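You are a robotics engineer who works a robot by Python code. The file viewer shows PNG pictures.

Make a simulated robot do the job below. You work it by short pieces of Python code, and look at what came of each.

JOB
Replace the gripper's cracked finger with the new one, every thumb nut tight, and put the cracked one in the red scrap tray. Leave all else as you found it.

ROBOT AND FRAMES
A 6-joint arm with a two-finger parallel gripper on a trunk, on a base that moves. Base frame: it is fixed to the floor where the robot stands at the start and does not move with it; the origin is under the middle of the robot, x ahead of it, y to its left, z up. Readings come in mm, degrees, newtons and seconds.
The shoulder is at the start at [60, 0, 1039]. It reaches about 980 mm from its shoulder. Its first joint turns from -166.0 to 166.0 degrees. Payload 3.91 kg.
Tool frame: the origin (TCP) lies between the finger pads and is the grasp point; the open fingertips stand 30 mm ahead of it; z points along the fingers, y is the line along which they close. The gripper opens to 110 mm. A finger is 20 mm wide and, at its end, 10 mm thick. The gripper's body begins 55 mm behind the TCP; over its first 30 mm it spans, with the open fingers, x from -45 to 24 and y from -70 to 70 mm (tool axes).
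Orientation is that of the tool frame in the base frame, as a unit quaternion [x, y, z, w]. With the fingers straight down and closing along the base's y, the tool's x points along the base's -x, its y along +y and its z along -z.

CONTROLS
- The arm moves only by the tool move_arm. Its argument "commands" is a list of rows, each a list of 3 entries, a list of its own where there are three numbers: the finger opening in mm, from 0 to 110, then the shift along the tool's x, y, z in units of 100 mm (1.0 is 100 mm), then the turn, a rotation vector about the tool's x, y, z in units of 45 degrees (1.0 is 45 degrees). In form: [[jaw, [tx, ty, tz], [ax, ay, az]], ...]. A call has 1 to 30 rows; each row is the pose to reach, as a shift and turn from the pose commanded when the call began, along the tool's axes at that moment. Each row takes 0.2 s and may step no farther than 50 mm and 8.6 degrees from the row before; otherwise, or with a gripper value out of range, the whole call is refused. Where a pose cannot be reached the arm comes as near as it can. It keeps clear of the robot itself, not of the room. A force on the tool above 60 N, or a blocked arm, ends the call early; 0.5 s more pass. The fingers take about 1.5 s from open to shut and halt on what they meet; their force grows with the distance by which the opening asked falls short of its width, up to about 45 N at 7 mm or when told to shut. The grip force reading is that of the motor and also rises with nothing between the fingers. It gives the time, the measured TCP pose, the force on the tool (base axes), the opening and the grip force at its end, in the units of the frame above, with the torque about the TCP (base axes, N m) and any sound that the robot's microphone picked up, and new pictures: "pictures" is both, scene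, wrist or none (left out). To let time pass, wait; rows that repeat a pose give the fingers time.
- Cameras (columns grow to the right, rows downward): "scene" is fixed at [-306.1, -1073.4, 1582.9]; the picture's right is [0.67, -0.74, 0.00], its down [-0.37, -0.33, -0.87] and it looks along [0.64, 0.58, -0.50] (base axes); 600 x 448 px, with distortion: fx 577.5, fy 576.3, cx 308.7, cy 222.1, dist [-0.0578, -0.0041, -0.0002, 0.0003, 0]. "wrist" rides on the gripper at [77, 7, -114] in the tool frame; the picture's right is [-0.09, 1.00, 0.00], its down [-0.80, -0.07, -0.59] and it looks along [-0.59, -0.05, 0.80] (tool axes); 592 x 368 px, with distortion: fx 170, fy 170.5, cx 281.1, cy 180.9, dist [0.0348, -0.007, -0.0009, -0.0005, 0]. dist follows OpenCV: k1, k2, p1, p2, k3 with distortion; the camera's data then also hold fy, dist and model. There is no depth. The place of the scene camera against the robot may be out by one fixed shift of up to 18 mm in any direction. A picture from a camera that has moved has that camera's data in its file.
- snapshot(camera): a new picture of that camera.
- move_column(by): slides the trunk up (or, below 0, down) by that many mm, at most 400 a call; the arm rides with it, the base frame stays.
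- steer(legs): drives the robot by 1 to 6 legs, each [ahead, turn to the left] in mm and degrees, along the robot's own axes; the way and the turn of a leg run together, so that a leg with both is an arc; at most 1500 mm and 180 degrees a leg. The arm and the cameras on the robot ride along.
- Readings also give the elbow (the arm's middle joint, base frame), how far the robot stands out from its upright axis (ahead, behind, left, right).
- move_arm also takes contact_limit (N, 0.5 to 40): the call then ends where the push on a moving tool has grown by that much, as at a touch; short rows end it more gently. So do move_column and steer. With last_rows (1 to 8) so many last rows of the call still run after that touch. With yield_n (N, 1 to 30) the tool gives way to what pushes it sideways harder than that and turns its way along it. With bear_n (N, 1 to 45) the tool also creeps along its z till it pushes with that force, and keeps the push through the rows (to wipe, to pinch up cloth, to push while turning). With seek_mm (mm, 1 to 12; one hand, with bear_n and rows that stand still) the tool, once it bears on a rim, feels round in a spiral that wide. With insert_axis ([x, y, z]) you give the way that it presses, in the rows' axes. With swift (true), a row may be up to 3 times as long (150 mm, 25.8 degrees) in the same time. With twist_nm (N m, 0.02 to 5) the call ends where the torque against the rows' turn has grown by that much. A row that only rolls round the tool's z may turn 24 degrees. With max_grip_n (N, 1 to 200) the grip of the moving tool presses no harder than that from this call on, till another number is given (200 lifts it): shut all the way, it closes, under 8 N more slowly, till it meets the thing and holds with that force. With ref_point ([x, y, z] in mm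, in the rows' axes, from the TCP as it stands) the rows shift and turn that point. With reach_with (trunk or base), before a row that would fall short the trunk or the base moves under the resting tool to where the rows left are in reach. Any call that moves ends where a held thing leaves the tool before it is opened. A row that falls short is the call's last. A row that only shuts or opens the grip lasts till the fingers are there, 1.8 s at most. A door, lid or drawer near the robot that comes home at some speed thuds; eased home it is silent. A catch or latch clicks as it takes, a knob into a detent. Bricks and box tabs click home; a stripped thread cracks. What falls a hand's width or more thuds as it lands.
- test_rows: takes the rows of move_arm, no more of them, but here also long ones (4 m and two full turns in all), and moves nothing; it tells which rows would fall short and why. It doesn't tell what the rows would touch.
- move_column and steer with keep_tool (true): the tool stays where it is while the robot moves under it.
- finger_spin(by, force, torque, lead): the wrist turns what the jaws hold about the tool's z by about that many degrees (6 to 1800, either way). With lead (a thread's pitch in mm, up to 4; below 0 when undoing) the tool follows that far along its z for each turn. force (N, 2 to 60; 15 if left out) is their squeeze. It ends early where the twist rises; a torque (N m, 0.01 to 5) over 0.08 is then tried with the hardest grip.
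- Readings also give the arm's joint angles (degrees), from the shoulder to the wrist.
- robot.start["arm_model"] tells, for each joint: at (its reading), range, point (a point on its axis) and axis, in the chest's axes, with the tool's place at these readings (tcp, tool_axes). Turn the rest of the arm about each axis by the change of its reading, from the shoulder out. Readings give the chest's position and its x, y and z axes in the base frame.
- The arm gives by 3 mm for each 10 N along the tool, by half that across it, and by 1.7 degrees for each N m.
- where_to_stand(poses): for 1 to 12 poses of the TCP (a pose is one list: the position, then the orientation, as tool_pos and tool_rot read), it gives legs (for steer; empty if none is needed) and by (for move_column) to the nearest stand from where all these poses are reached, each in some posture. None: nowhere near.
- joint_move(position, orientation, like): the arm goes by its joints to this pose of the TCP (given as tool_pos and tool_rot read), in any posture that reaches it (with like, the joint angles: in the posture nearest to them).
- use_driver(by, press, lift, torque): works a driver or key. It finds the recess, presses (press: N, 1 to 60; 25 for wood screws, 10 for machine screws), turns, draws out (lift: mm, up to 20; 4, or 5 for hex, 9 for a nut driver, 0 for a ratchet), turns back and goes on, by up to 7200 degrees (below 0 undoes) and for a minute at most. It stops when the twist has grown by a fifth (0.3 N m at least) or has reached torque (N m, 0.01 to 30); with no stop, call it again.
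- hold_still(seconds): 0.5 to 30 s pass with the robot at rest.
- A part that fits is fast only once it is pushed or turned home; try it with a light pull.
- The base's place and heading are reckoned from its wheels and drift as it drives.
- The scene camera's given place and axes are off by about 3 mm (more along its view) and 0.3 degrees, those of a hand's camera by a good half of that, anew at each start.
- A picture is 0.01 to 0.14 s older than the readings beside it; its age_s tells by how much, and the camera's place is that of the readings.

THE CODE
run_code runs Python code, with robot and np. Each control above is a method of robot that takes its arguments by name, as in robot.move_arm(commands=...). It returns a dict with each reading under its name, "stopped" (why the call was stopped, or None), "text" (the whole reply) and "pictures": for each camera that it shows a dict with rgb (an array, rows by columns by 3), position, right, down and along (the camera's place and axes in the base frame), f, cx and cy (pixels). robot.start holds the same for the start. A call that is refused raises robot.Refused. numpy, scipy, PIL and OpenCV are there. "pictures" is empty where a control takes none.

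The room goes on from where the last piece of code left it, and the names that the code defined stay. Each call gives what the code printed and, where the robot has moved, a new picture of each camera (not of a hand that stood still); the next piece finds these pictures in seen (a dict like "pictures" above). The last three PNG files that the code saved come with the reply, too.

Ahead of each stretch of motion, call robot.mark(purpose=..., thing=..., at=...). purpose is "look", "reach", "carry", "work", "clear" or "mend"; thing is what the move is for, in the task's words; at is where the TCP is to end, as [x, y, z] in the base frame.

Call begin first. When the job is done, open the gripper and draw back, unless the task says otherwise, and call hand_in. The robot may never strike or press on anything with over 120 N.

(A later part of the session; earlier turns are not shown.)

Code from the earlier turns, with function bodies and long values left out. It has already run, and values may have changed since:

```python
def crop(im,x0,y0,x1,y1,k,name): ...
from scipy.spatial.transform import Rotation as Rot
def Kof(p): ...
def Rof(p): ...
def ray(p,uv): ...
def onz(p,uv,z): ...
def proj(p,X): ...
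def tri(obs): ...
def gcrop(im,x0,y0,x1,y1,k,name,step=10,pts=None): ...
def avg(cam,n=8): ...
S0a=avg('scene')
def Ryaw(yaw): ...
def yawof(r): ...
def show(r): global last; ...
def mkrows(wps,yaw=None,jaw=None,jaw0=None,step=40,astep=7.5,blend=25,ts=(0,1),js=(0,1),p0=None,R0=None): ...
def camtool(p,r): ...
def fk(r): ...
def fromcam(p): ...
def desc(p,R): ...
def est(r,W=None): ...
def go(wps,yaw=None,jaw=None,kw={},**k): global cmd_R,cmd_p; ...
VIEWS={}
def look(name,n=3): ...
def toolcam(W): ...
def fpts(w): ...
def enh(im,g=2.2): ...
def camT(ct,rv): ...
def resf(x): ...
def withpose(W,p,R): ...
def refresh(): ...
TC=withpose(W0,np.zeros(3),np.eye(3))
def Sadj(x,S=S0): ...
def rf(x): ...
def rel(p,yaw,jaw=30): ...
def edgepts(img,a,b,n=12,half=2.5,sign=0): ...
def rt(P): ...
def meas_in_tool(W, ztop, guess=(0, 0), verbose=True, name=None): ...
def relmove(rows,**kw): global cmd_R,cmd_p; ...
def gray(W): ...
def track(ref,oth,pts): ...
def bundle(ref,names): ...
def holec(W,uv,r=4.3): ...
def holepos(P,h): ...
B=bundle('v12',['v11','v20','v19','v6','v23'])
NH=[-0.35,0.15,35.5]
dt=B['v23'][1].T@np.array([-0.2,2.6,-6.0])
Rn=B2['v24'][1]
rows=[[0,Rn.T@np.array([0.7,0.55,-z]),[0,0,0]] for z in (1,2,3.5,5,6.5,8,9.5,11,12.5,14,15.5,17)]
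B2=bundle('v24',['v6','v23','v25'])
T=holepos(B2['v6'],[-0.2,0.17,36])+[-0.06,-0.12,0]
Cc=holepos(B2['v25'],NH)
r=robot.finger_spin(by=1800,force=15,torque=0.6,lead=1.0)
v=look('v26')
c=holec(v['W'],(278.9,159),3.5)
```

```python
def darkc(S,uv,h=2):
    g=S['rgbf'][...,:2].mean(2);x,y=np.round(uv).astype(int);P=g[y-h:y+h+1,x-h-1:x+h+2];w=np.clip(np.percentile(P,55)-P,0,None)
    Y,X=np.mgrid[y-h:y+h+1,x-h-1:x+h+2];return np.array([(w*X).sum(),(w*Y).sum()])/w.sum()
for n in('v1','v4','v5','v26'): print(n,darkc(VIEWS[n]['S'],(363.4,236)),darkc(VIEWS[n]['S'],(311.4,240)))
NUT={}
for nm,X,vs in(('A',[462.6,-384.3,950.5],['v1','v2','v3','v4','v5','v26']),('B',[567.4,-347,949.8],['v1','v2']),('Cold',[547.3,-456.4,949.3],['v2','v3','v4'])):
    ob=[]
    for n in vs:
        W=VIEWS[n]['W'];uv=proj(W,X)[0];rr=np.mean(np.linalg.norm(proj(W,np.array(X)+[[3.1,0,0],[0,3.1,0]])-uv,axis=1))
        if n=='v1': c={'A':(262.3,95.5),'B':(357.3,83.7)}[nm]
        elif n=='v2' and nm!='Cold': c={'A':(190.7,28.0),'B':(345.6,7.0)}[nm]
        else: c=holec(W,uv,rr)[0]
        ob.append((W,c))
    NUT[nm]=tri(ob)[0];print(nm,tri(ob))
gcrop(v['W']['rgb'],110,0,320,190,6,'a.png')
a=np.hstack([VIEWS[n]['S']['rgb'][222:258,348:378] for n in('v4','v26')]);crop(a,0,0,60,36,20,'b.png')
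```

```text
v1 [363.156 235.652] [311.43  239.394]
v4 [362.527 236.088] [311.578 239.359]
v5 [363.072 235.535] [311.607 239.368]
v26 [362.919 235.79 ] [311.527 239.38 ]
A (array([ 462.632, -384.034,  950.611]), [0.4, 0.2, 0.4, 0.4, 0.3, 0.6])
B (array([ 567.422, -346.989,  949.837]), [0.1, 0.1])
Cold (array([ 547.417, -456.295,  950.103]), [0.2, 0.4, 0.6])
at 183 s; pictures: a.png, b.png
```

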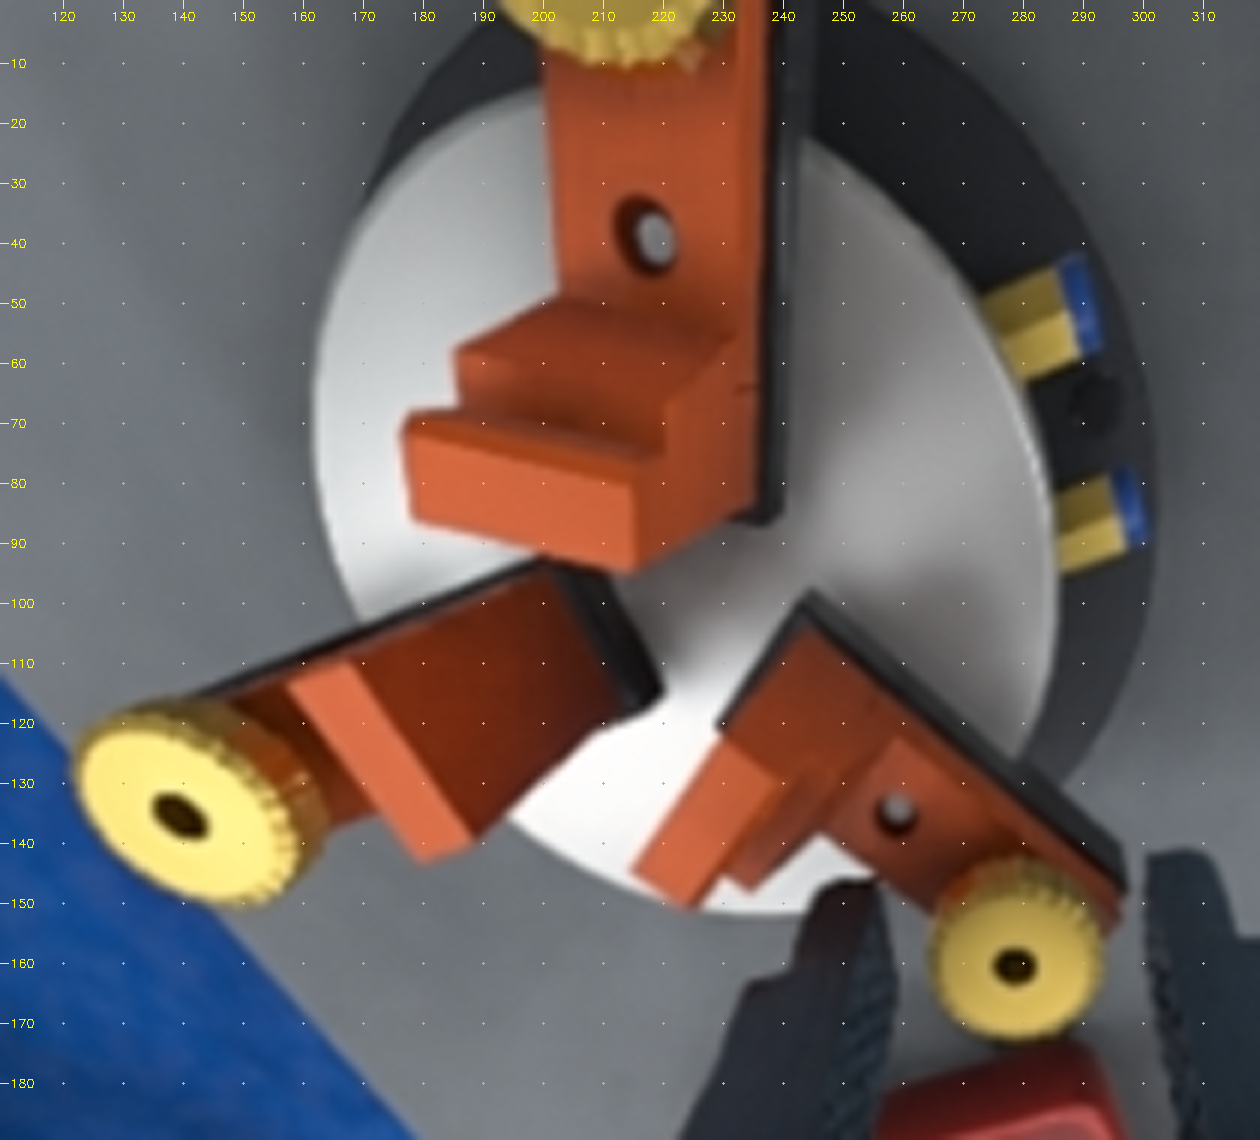

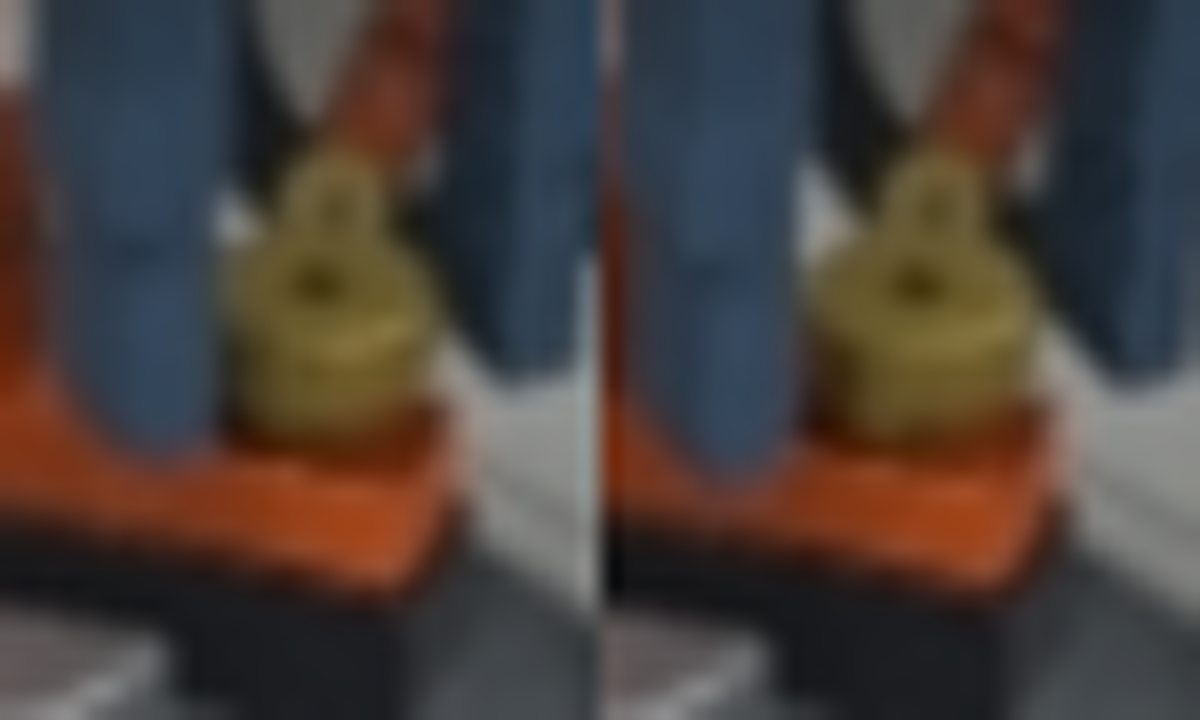

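```python
cmd_p=v['p'].copy();cmd_R=Rot.from_matrix(v['R'])
NB=np.array([567.3,-346.8,0]);NA=np.array([462.7,-384.1,0])
robot.mark(purpose='reach',thing="second thumb nut",at=[NB[0],NB[1],969])
r=go([[cmd_p[0],cmd_p[1],1025],[NB[0],NB[1],1025],[NB[0],NB[1],995]],-114,38.6,blend=22,ts=(0.2,0.8))
v=look('v27')
W=v['W'];c=holec(W,proj(W,[NB[0],NB[1],949.6])[0],3.2)[0];print(c,onz(W,c,949.6))
gcrop(v['W']['rgb'],230,100,330,200,9,'a.png',step=5,pts=proj(W,[[NB[0],NB[1],949.6]]))
gcrop(v['S']['rgb'],295,165,400,295,8,'c.png')
print(darkc(v['S'],(363.4,236)),darkc(S0a,(363.4,236)))
```

```text
t 185.3 pos [566.6, -347.0, 995.8] yaw -113.83 lean [-0.029  0.255] F [-0.4, 0.1, 0.3] T [0.0, 0.01, 0.0] w 38.6 gf 0.1 J [34.5, 36.6, 0.0, 80.7, 0.2, 62.9, 79.3] stopped: None
cmd  [ 567.3 -346.8  995. ] yaw -114.00 lean [0. 0.]
est  [ 566.7 -346.6  996.1] yaw -113.84 lean [-0.04  0.28]
 fk  [ 566.1 -346.8  996.3] yaw -113.89 lean [-0.07  0.26]
 cam [ 567.3 -346.   996.1] yaw -113.82 lean [-0.    0.33]
[279.684 146.259] [ 567.041 -347.261  949.6  ]
[363.31  235.772] [363.155 235.705]
at 185 s; pictures: scene, wrist, a.png, c.png
```

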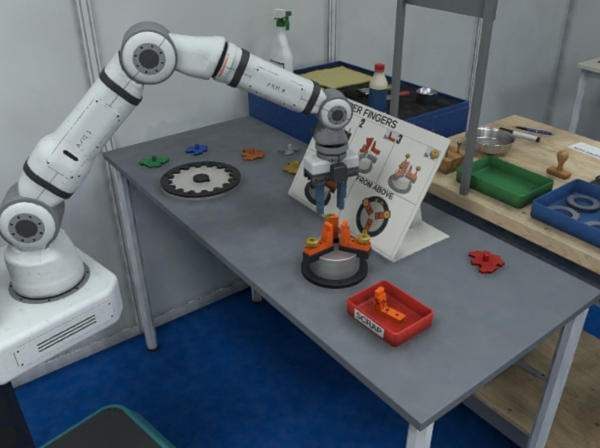

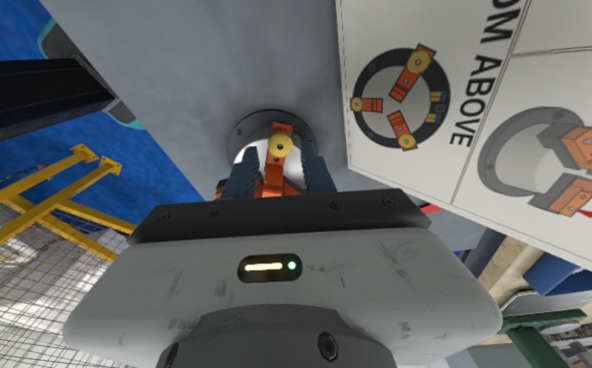

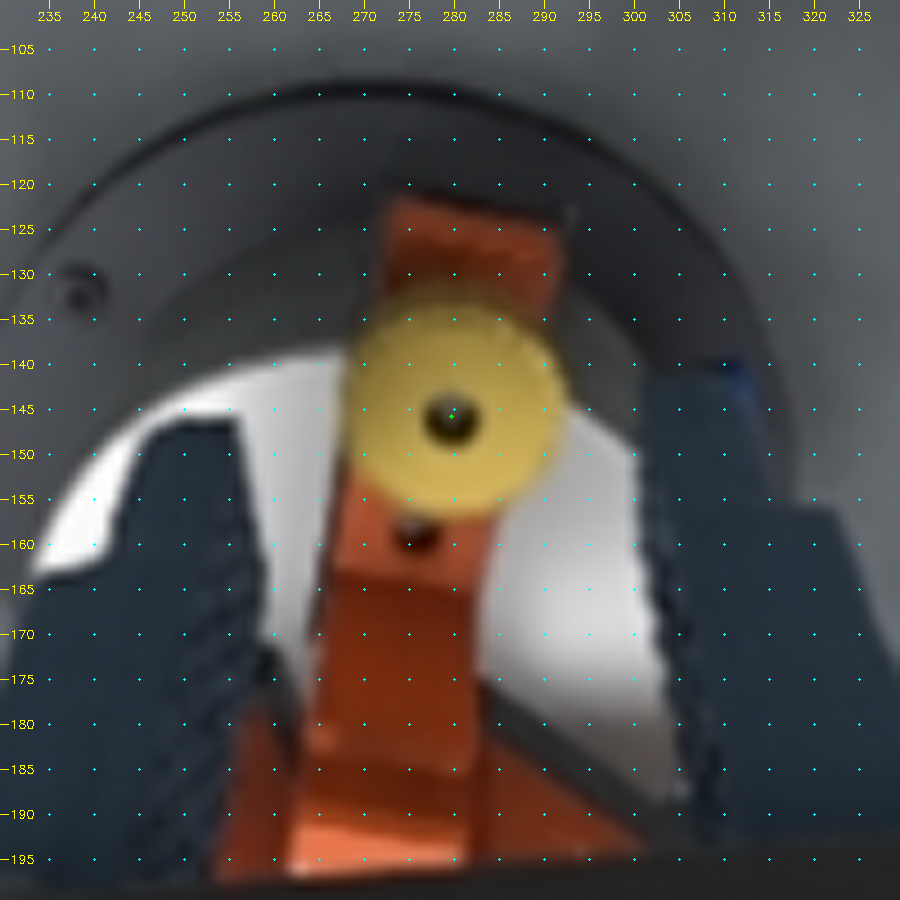

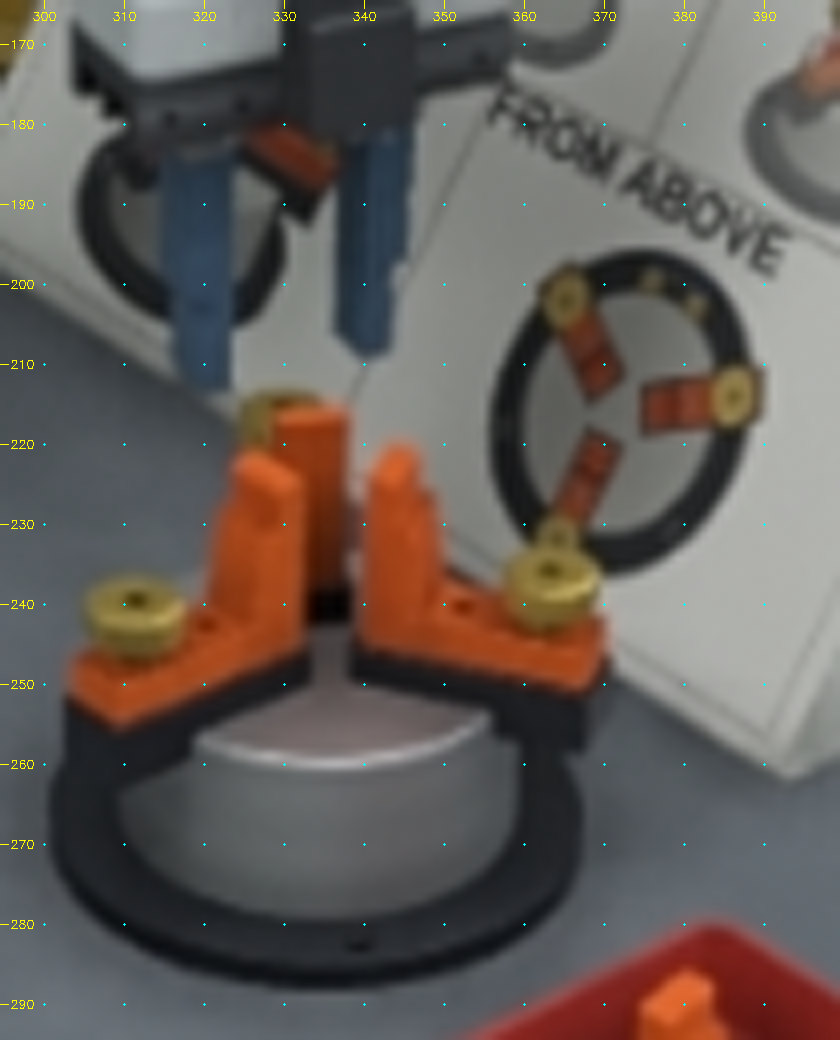

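```python
cmd_p=v['p'].copy()
r=go([[567.1,-347.2,968.7]],None,34,jaw0=38.6,step=20)
v=look('v28')
c=holec(v['W'],(278.9,159),3.5)[0];nt=onz(TC,c,v['p'][2]-949.4);print(c,nt)
gcrop(v['W']['rgb'],230,100,330,200,9,'a.png',step=5)
if np.hypot(nt[0]+0.25,nt[1]-0.2)<1.3:
    robot.mark(purpose='work',thing="second thumb nut",at=[567.1,-347.2,968.7])
    r=robot.finger_spin(by=80,force=25,torque=0.6,lead=1.0)
    show(r);print(r['text'])
    v=look('v29')
    gcrop(v['W']['rgb'],230,100,330,200,9,'b.png',step=5)
```

```text
t 186.1 pos [567.8, -347.4, 968.1] yaw -113.83 lean [-0.092  0.351] F [0.5, -1.1, 0.2] T [-0.02, 0.0, 0.02] w 35.2 gf 0.0 J [34.5, 38.3, 0.0, 82.2, 0.2, 59.7, 79.3] stopped: None
cmd  [ 567.1 -347.2  968.7] yaw -114.00 lean [0. 0.]
est  [ 567.2 -347.   968.4] yaw -113.86 lean [-0.07  0.33]
 fk  [ 566.7 -347.2  969. ] yaw -113.90 lean [-0.08  0.26]
 cam [ 567.  -346.4  968. ] yaw -113.86 lean [-0.04  0.38]
[279.149 159.505] [-0.359  0.36  18.962]
t 195.1 pos [568.1, -347.4, 968.2] yaw -133.69 lean [-0.512  0.031] F [0.5, 0.7, -0.6] T [-0.01, 0.0, -0.01] w 38.8 gf 0.0 J [34.4, 38.4, 0.0, 82.1, -0.2, 59.8, 99.4] stopped: None
time_s: 195.1
tool_pos: [568.1, -347.4, 968.2]
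tool_rot: [0.919, 0.393, -0.004, -0.002]
contact_force: [0.5, 0.7, -0.6]
mean force: [-0.42, 0.05, 0.66]
torque: [-0.01, 0.0, -0.01]
gripper_width: 38.8
finger_force: 0.0
joint angles: [34.4, 38.4, 0.0, 82.1, -0.2, 59.8, 99.4]
elbow: [290.4, -157.6, 1330.6]
trunk travel left (down, up): [-464.0, 146.0]
robot x, y, heading: [-3.1, 0.3, -0.1]
stands out: [653.0, 260.0, 263.0, 404.0]
chest position: [-0.4, 0.4, 1038.7]
chest axes: [[1.0, 0.0001, -0.0002], [-0.0001, 1.0, 0.0], [0.0002, 0.0, 1.0]]
fingers rolled: 80.0
strokes: 2
cmd  [ 567.1 -347.2  968.7] yaw -114.00 lean [0. 0.]
est  [ 567.5 -347.   968.5] yaw -133.71 lean [-0.39  0.05]
 fk  [ 566.8 -347.4  968.6] yaw -133.69 lean [-0.36  0.02]
 cam [ 567.5 -346.3  968.6] yaw -133.75 lean [-0.29  0.1 ]
at 195 s; pictures: scene, wrist, a.png, b.png
```

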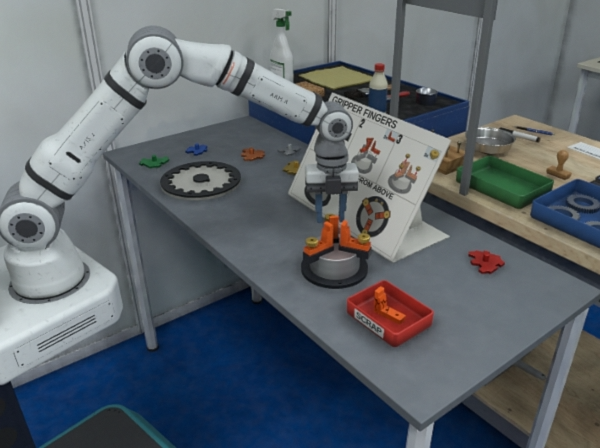

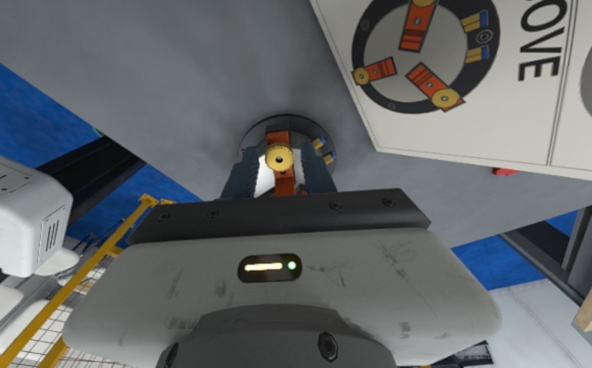

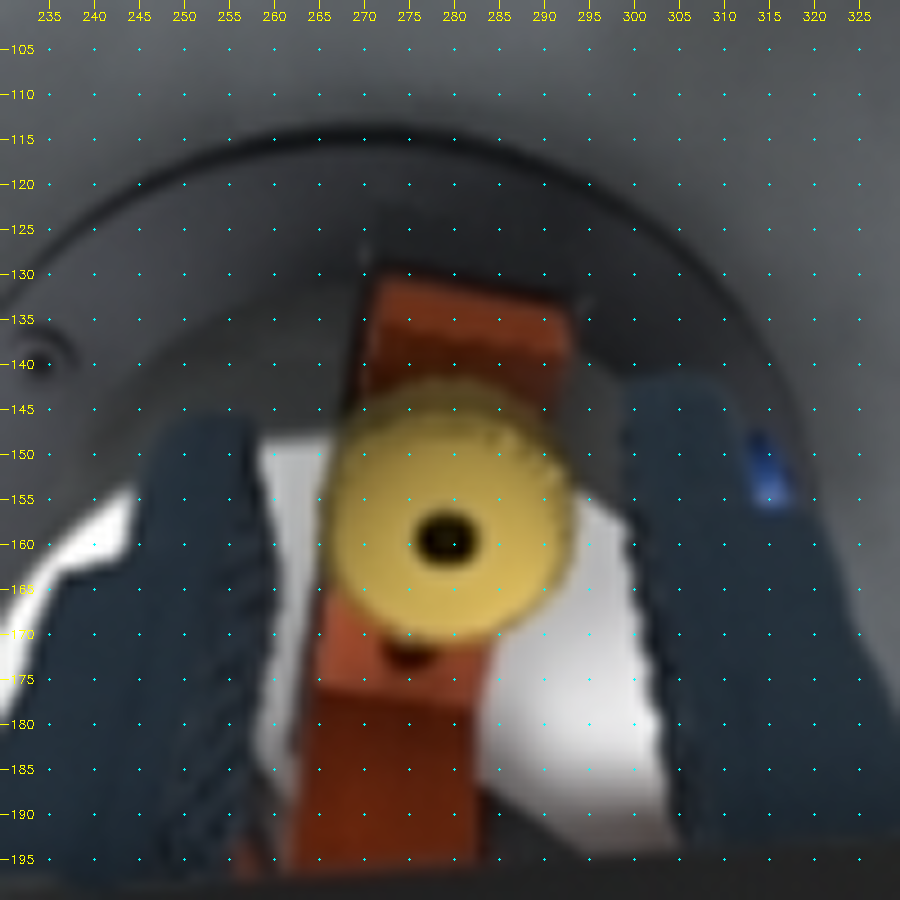

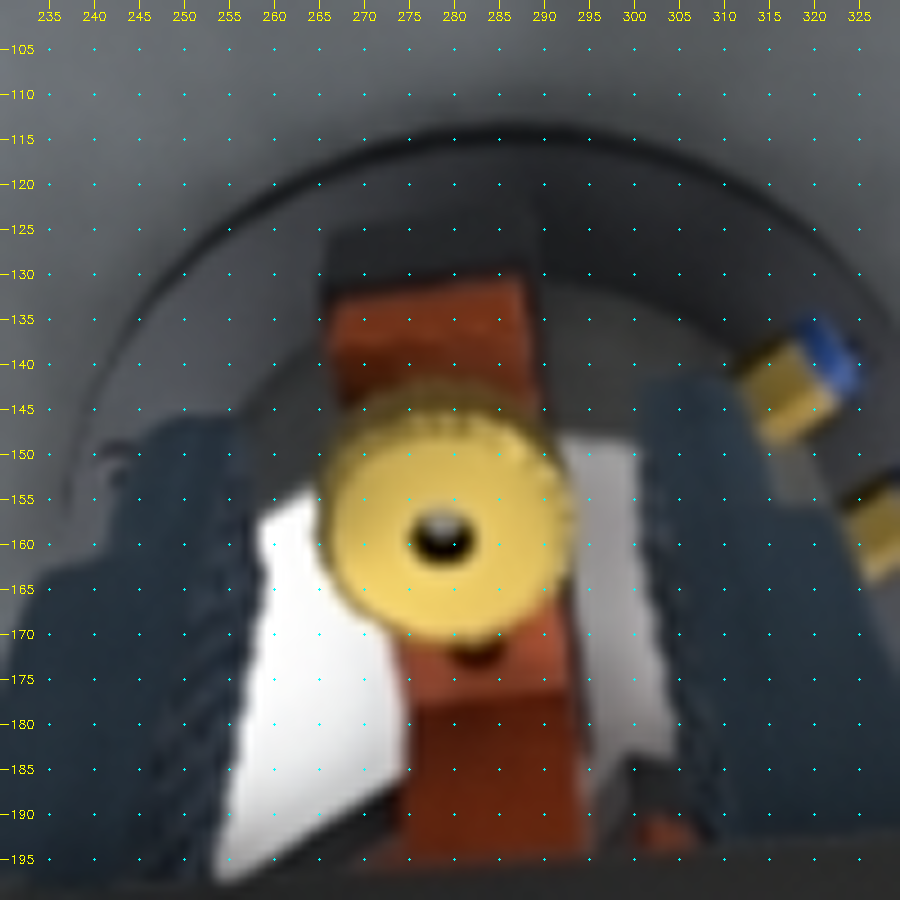

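```python
rows=[[0,[0,0,0],[0,0,0]],[0,[0,0,0],[0,0,0]]]+[[0,[0,0,0],[0,0,a/45]] for a in range(4,61,4)]
r=robot.move_arm(commands=rows,twist_nm=0.38);show(r);print(r['text'])
```

```text
t 197.1 pos [568.0, -347.7, 968.6] yaw -141.21 lean [-0.324 -0.114] F [-0.3, 1.2, 0.1] T [-0.08, -0.07, -0.12] w 24.0 gf 44.8 J [34.3, 38.3, 0.0, 82.2, -0.3, 59.7, 107.2] stopped: stopped in row 5: the torque grew by the amount asked; the commanded pose is now the measured one
time_s: 197.1
tool_pos: [568.0, -347.7, 968.6]
tool_rot: [0.943, 0.332, -0.003, 0.0]
contact_force: [-0.3, 1.2, 0.1]
torque: [-0.08, -0.07, -0.12]
gripper_width: 24.0
finger_force: 44.8
joint angles: [34.3, 38.3, 0.0, 82.2, -0.3, 59.7, 107.2]
elbow: [288.2, -156.3, 1329.7]
joints allow a turn about the tool's z of: [60.0, -280.0]
trunk travel left (down, up): [-464.0, 146.0]
robot x, y, heading: [-3.1, 0.3, -0.1]
stands out: [660.0, 260.0, 263.0, 406.0]
chest position: [-0.5, 0.4, 1038.7]
chest axes: [[1.0, 0.0001, -0.0001], [-0.0001, 1.0, 0.0], [0.0001, 0.0, 1.0]]
stopped in row 5: the torque grew by the amount asked; the commanded pose is now the measured one
at 197 s; pictures: scene, wrist
```

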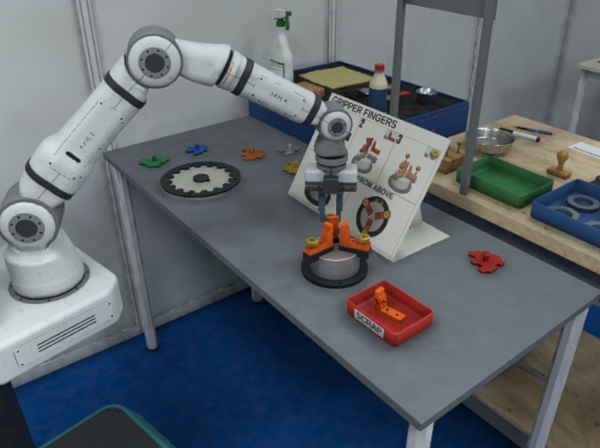

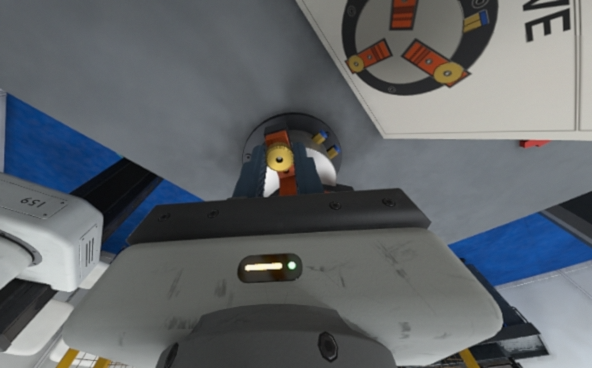

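```python
v=look('v30')
cmd_p=v['p'].copy();cmd_R=Rot.from_matrix(v['R'])
robot.mark(purpose='clear',thing="second thumb nut",at=[567.3,-347.2,1010])
r=robot.move_arm(commands=[[38,[0,0,0],[0,0,0]]]);show(r)
robot.mark(purpose='reach',thing="third thumb nut",at=[NA[0],NA[1],969])
r=go([[cmd_p[0],cmd_p[1],1025],[NA[0],NA[1],1025],[NA[0],NA[1],997]],-150,38,blend=22,ts=(0.2,0.8))
v=look('v31')
W=v['W'];c=holec(W,proj(W,[NA[0],NA[1],950])[0],3.2)[0];PA=onz(W,c,950);print(c,PA)
gcrop(v['W']['rgb'],230,100,330,200,9,'a.png',step=5,pts=proj(W,[[NA[0],NA[1],950]]))
```

```text
cmd  [ 567.1 -347.2  968.7] yaw -114.00 lean [0. 0.]
est  [ 567.8 -347.1  968.4] yaw -141.30 lean [-0.28 -0.09]
 fk  [ 567.  -346.7  969.1] yaw -141.34 lean [-0.32 -0.11]
 cam [ 568.3 -346.9  967.7] yaw -141.35 lean [-0.2  -0.04]
t 197.7 pos [568.2, -347.7, 968.3] yaw -140.85 lean [-0.216 -0.077] F [0.4, -0.3, 0.2] T [-0.02, -0.01, -0.02] w 38.3 gf 0.1 J [34.3, 38.3, 0.0, 82.2, -0.3, 59.7, 106.8] stopped: None
t 199.6 pos [463.5, -385.3, 996.5] yaw -149.40 lean [ 0.201 -0.301] F [0.5, -0.4, -0.2] T [-0.03, 0.01, 0.0] w 38.3 gf 0.1 J [43.7, 28.8, 0.0, 94.1, 0.0, 56.9, 105.8] stopped: None
cmd  [ 462.7 -384.1  997. ] yaw -150.00 lean [0. 0.]
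est  [ 463.9 -384.7  996.6] yaw -149.45 lean [ 0.19 -0.2 ]
 fk  [ 462.7 -384.9  997. ] yaw -149.49 lean [ 0.14 -0.14]
 cam [ 465.4 -384.   996.2] yaw -149.46 lean [ 0.24 -0.15]
[278.576 145.806] [ 463.763 -384.641  950.   ]
at 200 s; pictures: scene, wrist, a.png
```

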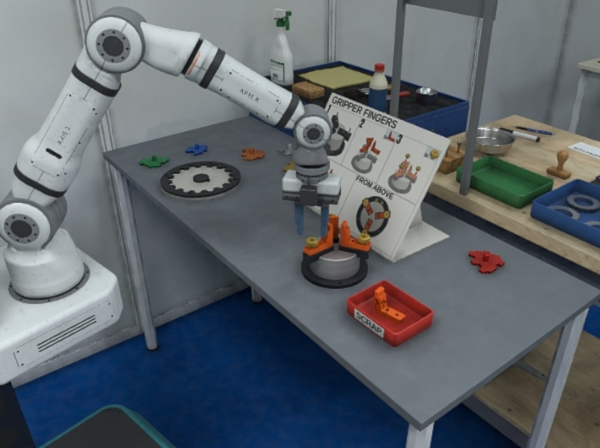

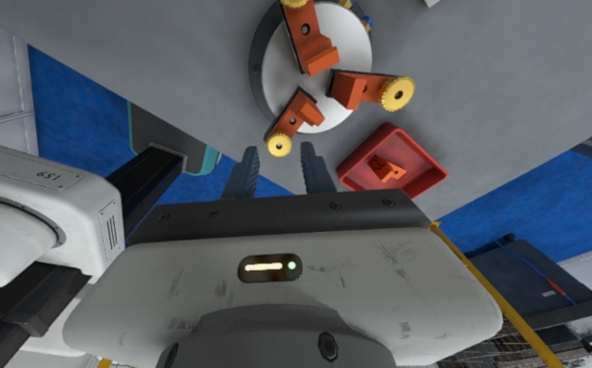

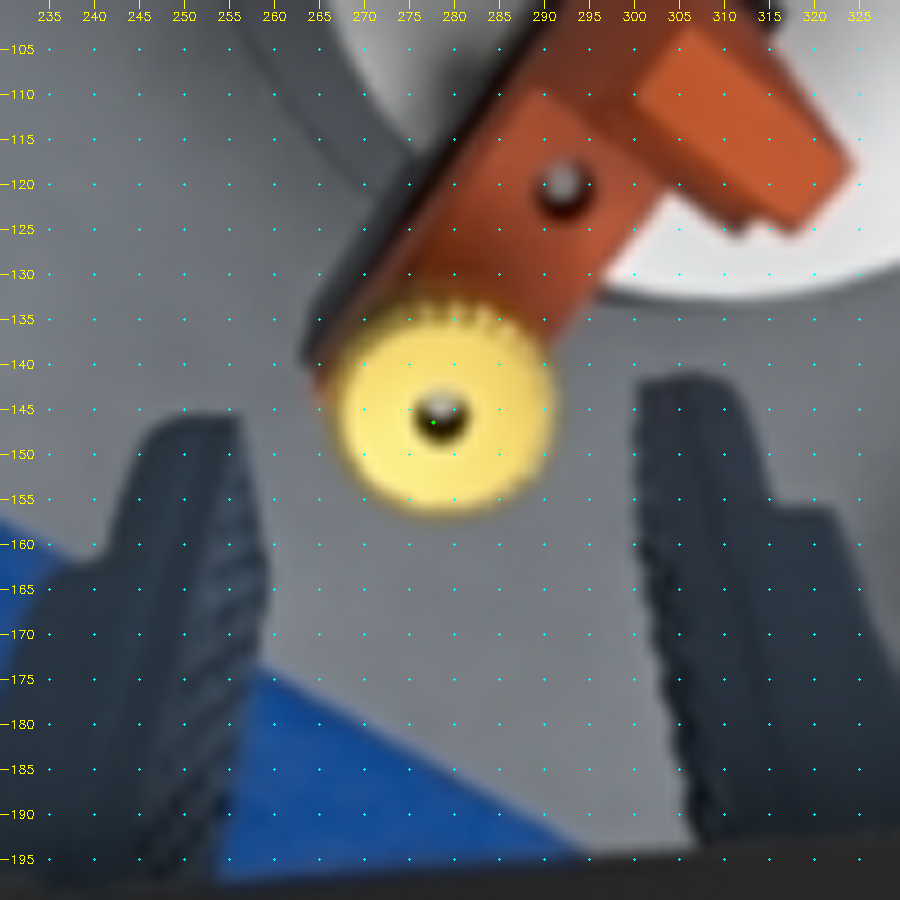

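```python
cmd_p=v['p'].copy()
r=go([[PA[0],PA[1],968.7]],None,34,jaw0=38,step=20)
v=look('v32')
c=holec(v['W'],(278.9,159),3.5)[0];nt=onz(TC,c,v['p'][2]-949.6);print(c,nt)
gcrop(v['W']['rgb'],230,100,330,200,9,'a.png',step=5)
if np.hypot(nt[0]+0.25,nt[1]-0.2)<1.5:
    robot.mark(purpose='work',thing="third thumb nut",at=[PA[0],PA[1],968.7])
    rows=[[0,[0,0,0],[0,0,0]],[0,[0,0,0],[0,0,0]]]+[[0,[0,0,0],[0,0,a/45]] for a in range(4,53,4)]
    r=robot.move_arm(commands=rows,twist_nm=0.38);show(r);print(r['text'])
```

```text
t 200.4 pos [463.0, -384.1, 968.5] yaw -149.87 lean [ 0.06  -0.221] F [-0.1, -0.1, 0.1] T [0.01, 0.02, -0.02] w 35.1 gf 0.0 J [43.6, 30.6, 0.0, 95.9, -0.1, 53.3, 106.2] stopped: None
cmd  [ 463.8 -384.6  968.7] yaw -150.00 lean [0. 0.]
est  [ 462.9 -383.6  969. ] yaw -149.78 lean [ 0.07 -0.14]
 fk  [ 462.7 -383.7  969.1] yaw -149.73 lean [ 0.07 -0.19]
 cam [ 463.1 -383.   969.3] yaw -149.75 lean [ 0.07 -0.01]
[279.674 159.322] [-0.449  0.818 19.376]
t 204.1 pos [463.3, -384.9, 968.6] yaw -173.93 lean [ 0.247 -0.331] F [0.7, -0.2, 1.2] T [-0.05, 0.07, -0.03] w 24.0 gf 44.9 J [43.7, 30.5, 0.0, 95.9, 0.0, 53.2, 130.4] stopped: stopped in row 9: the torque grew by the amount asked; the commanded pose is now the measured one
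time_s: 204.1
tool_pos: [463.3, -384.9, 968.6]
tool_rot: [0.999, 0.053, 0.002, 0.003]
contact_force: [0.7, -0.2, 1.2]
torque: [-0.05, 0.07, -0.03]
gripper_width: 24.0
finger_force: 44.9
joint angles: [43.7, 30.5, 0.0, 95.9, 0.0, 53.2, 130.4]
elbow: [230.2, -163.0, 1362.1]
joints allow a turn about the tool's z of: [40.0, -300.0]
trunk travel left (down, up): [-464.0, 146.0]
robot x, y, heading: [-3.1, 0.3, -0.1]
stands out: [565.0, 260.0, 263.0, 443.0]
chest position: [-0.5, 0.4, 1038.7]
chest axes: [[1.0, 0.0001, -0.0001], [-0.0001, 1.0, 0.0], [0.0001, 0.0, 1.0]]
stopped in row 9: the torque grew by the amount asked; the commanded pose is now the measured one
at 204 s; pictures: scene, wrist, a.png
```

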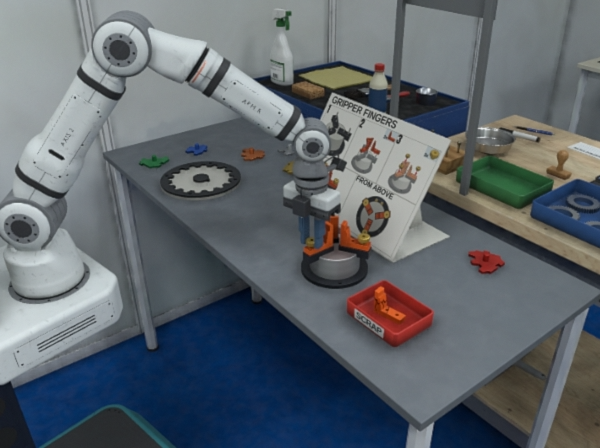

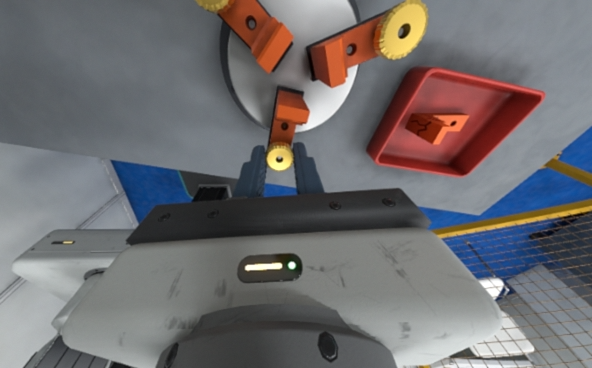

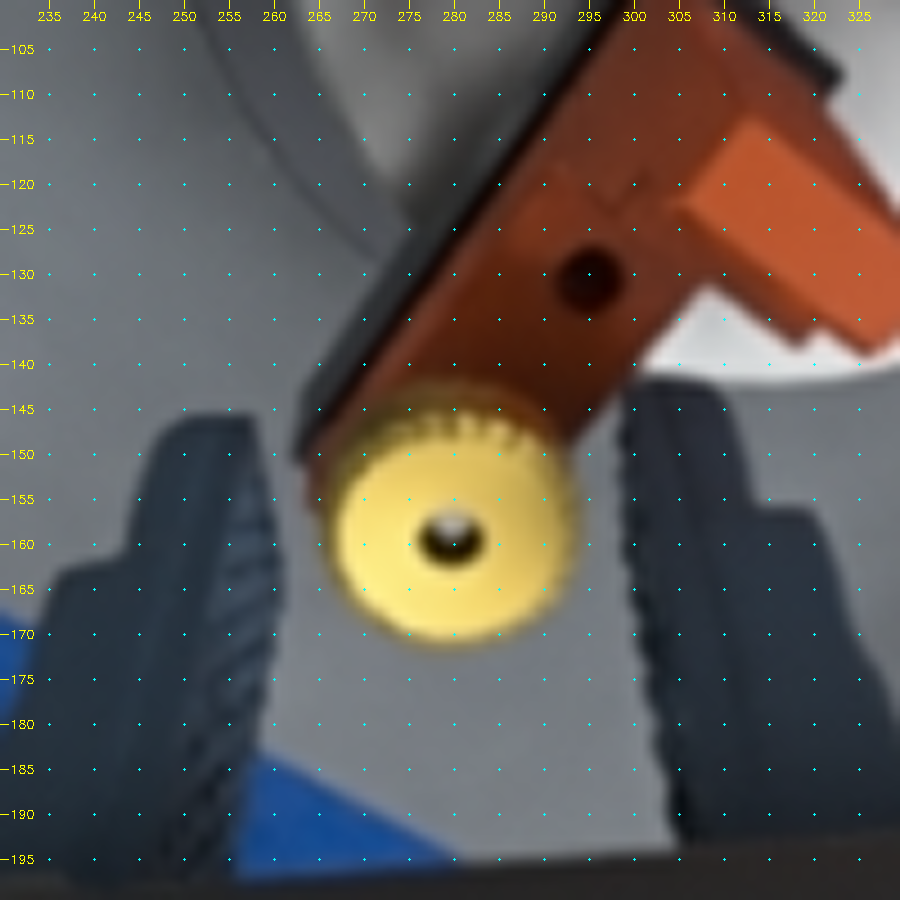

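```python
v=look('v33')
cmd_p=v['p'].copy();cmd_R=Rot.from_matrix(v['R'])
robot.mark(purpose='clear',thing="gripper",at=[370,-350,1110])
r=robot.move_arm(commands=[[40,[0,0,0],[0,0,0]]]);show(r)
r=go([[cmd_p[0],cmd_p[1],1050],[370,-350,1110]],None,80,jaw0=40,blend=35,js=(0.3,1))
v=look('v34')
gcrop(v['S']['rgb'],290,195,450,355,7,'a.png',step=50)
dif=np.clip(np.abs(v['S']['rgbf']-S0a['rgbf'])*4,0,255).astype(np.uint8);crop(dif,0,0,600,448,2,'b.png')
gcrop(VIEWS['v33']['W']['rgb'],180,0,560,200,4,'c.png',step=100)
```

```text
cmd  [ 463.8 -384.6  968.7] yaw -150.00 lean [0. 0.]
est  [ 462.9 -384.2  969.5] yaw -173.99 lean [ 0.28 -0.27]
 fk  [ 462.5 -384.5  970.2] yaw -174.09 lean [ 0.28 -0.28]
 cam [ 463.  -383.1  969.7] yaw -173.97 lean [ 0.32 -0.21]
t 204.8 pos [463.4, -384.9, 968.3] yaw -173.81 lean [ 0.133 -0.337] F [-1.0, -0.7, -0.6] T [0.03, 0.04, 0.01] w 40.3 gf 0.1 J [43.7, 30.6, 0.0, 95.9, 0.0, 53.2, 130.2] stopped: None
t 206.7 pos [370.1, -351.5, 1110.3] yaw -173.57 lean [ 0.598 -0.426] F [0.1, -0.6, 0.1] T [0.02, 0.04, 0.02] w 80.0 gf 0.2 J [48.7, 10.5, 0.0, 102.5, 0.2, 66.3, 124.9] stopped: None
cmd  [ 370. -350. 1110.] yaw -173.99 lean [ 0.28 -0.27]
est  [ 369.9 -350.6 1110.5] yaw -173.65 lean [ 0.61 -0.43]
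 fk  [ 369.  -350.6 1110.5] yaw -173.67 lean [ 0.59 -0.41]
 cam [ 370.5 -349.8 1110.6] yaw -173.71 lean [ 0.65 -0.45]
at 207 s; pictures: scene, wrist, a.png, b.png, c.png
```

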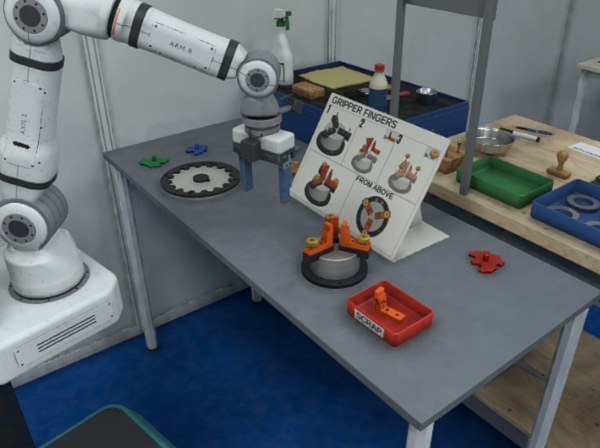

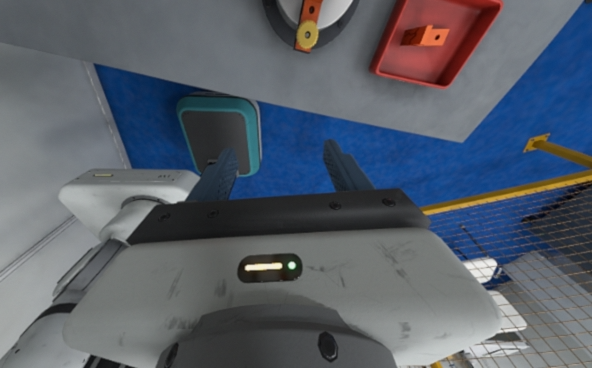

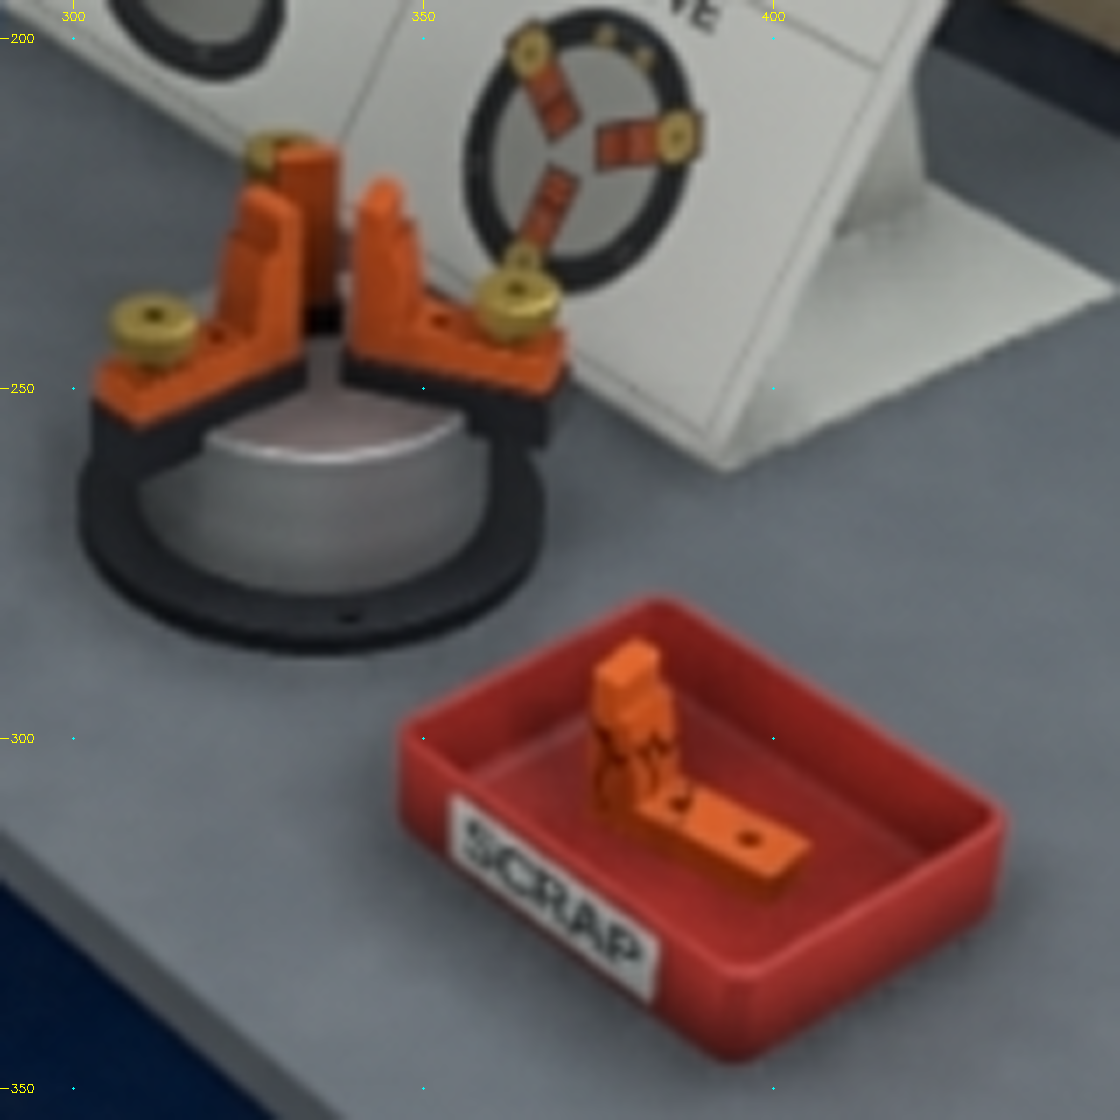

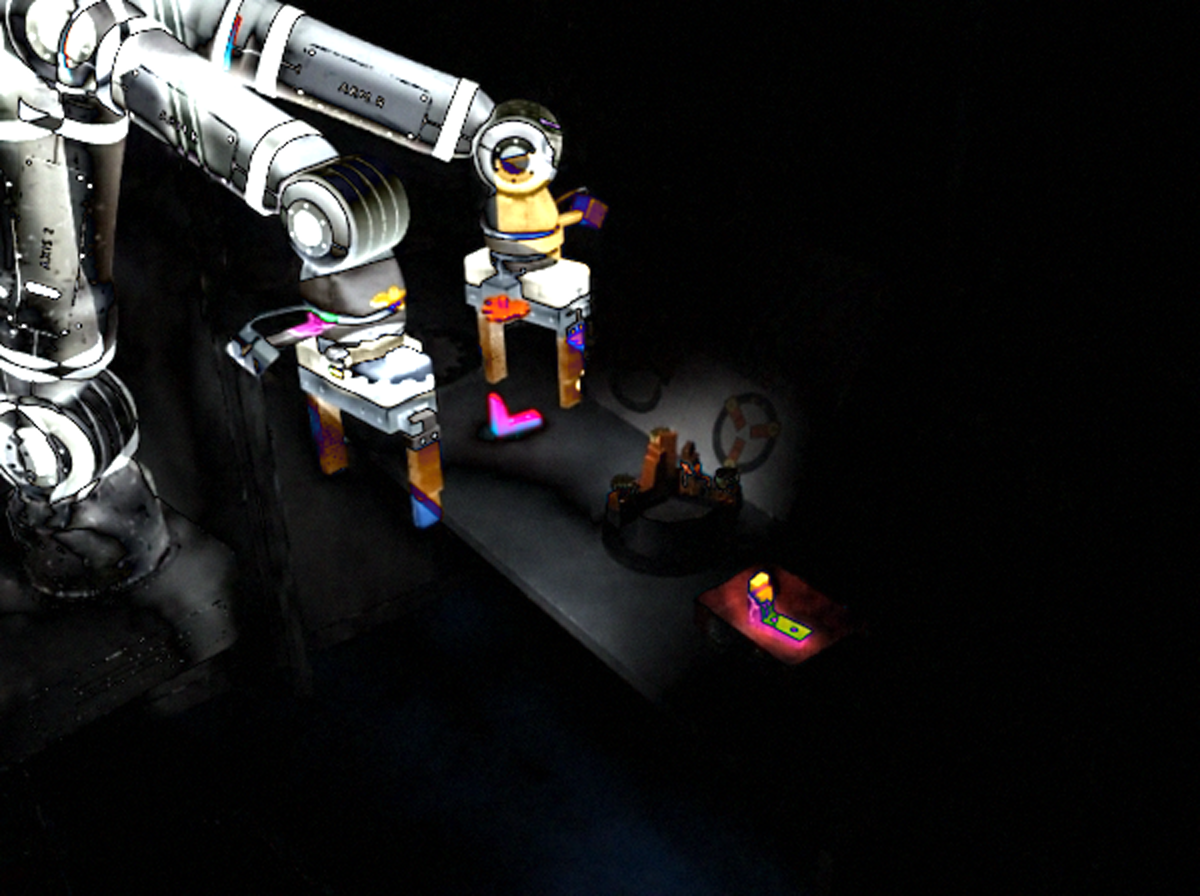

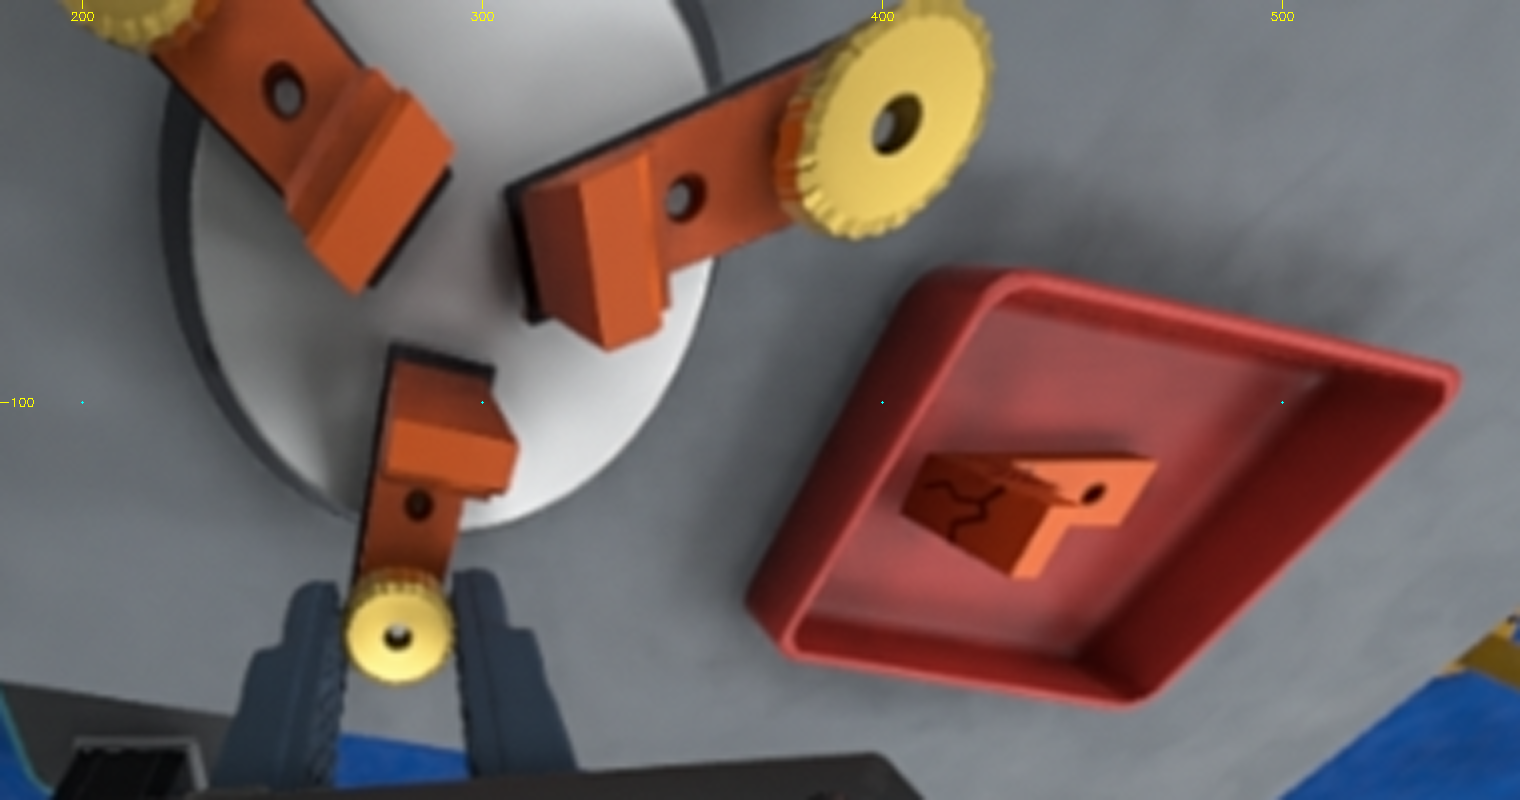

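Request:
hand_in()

```text
Handed in.
```

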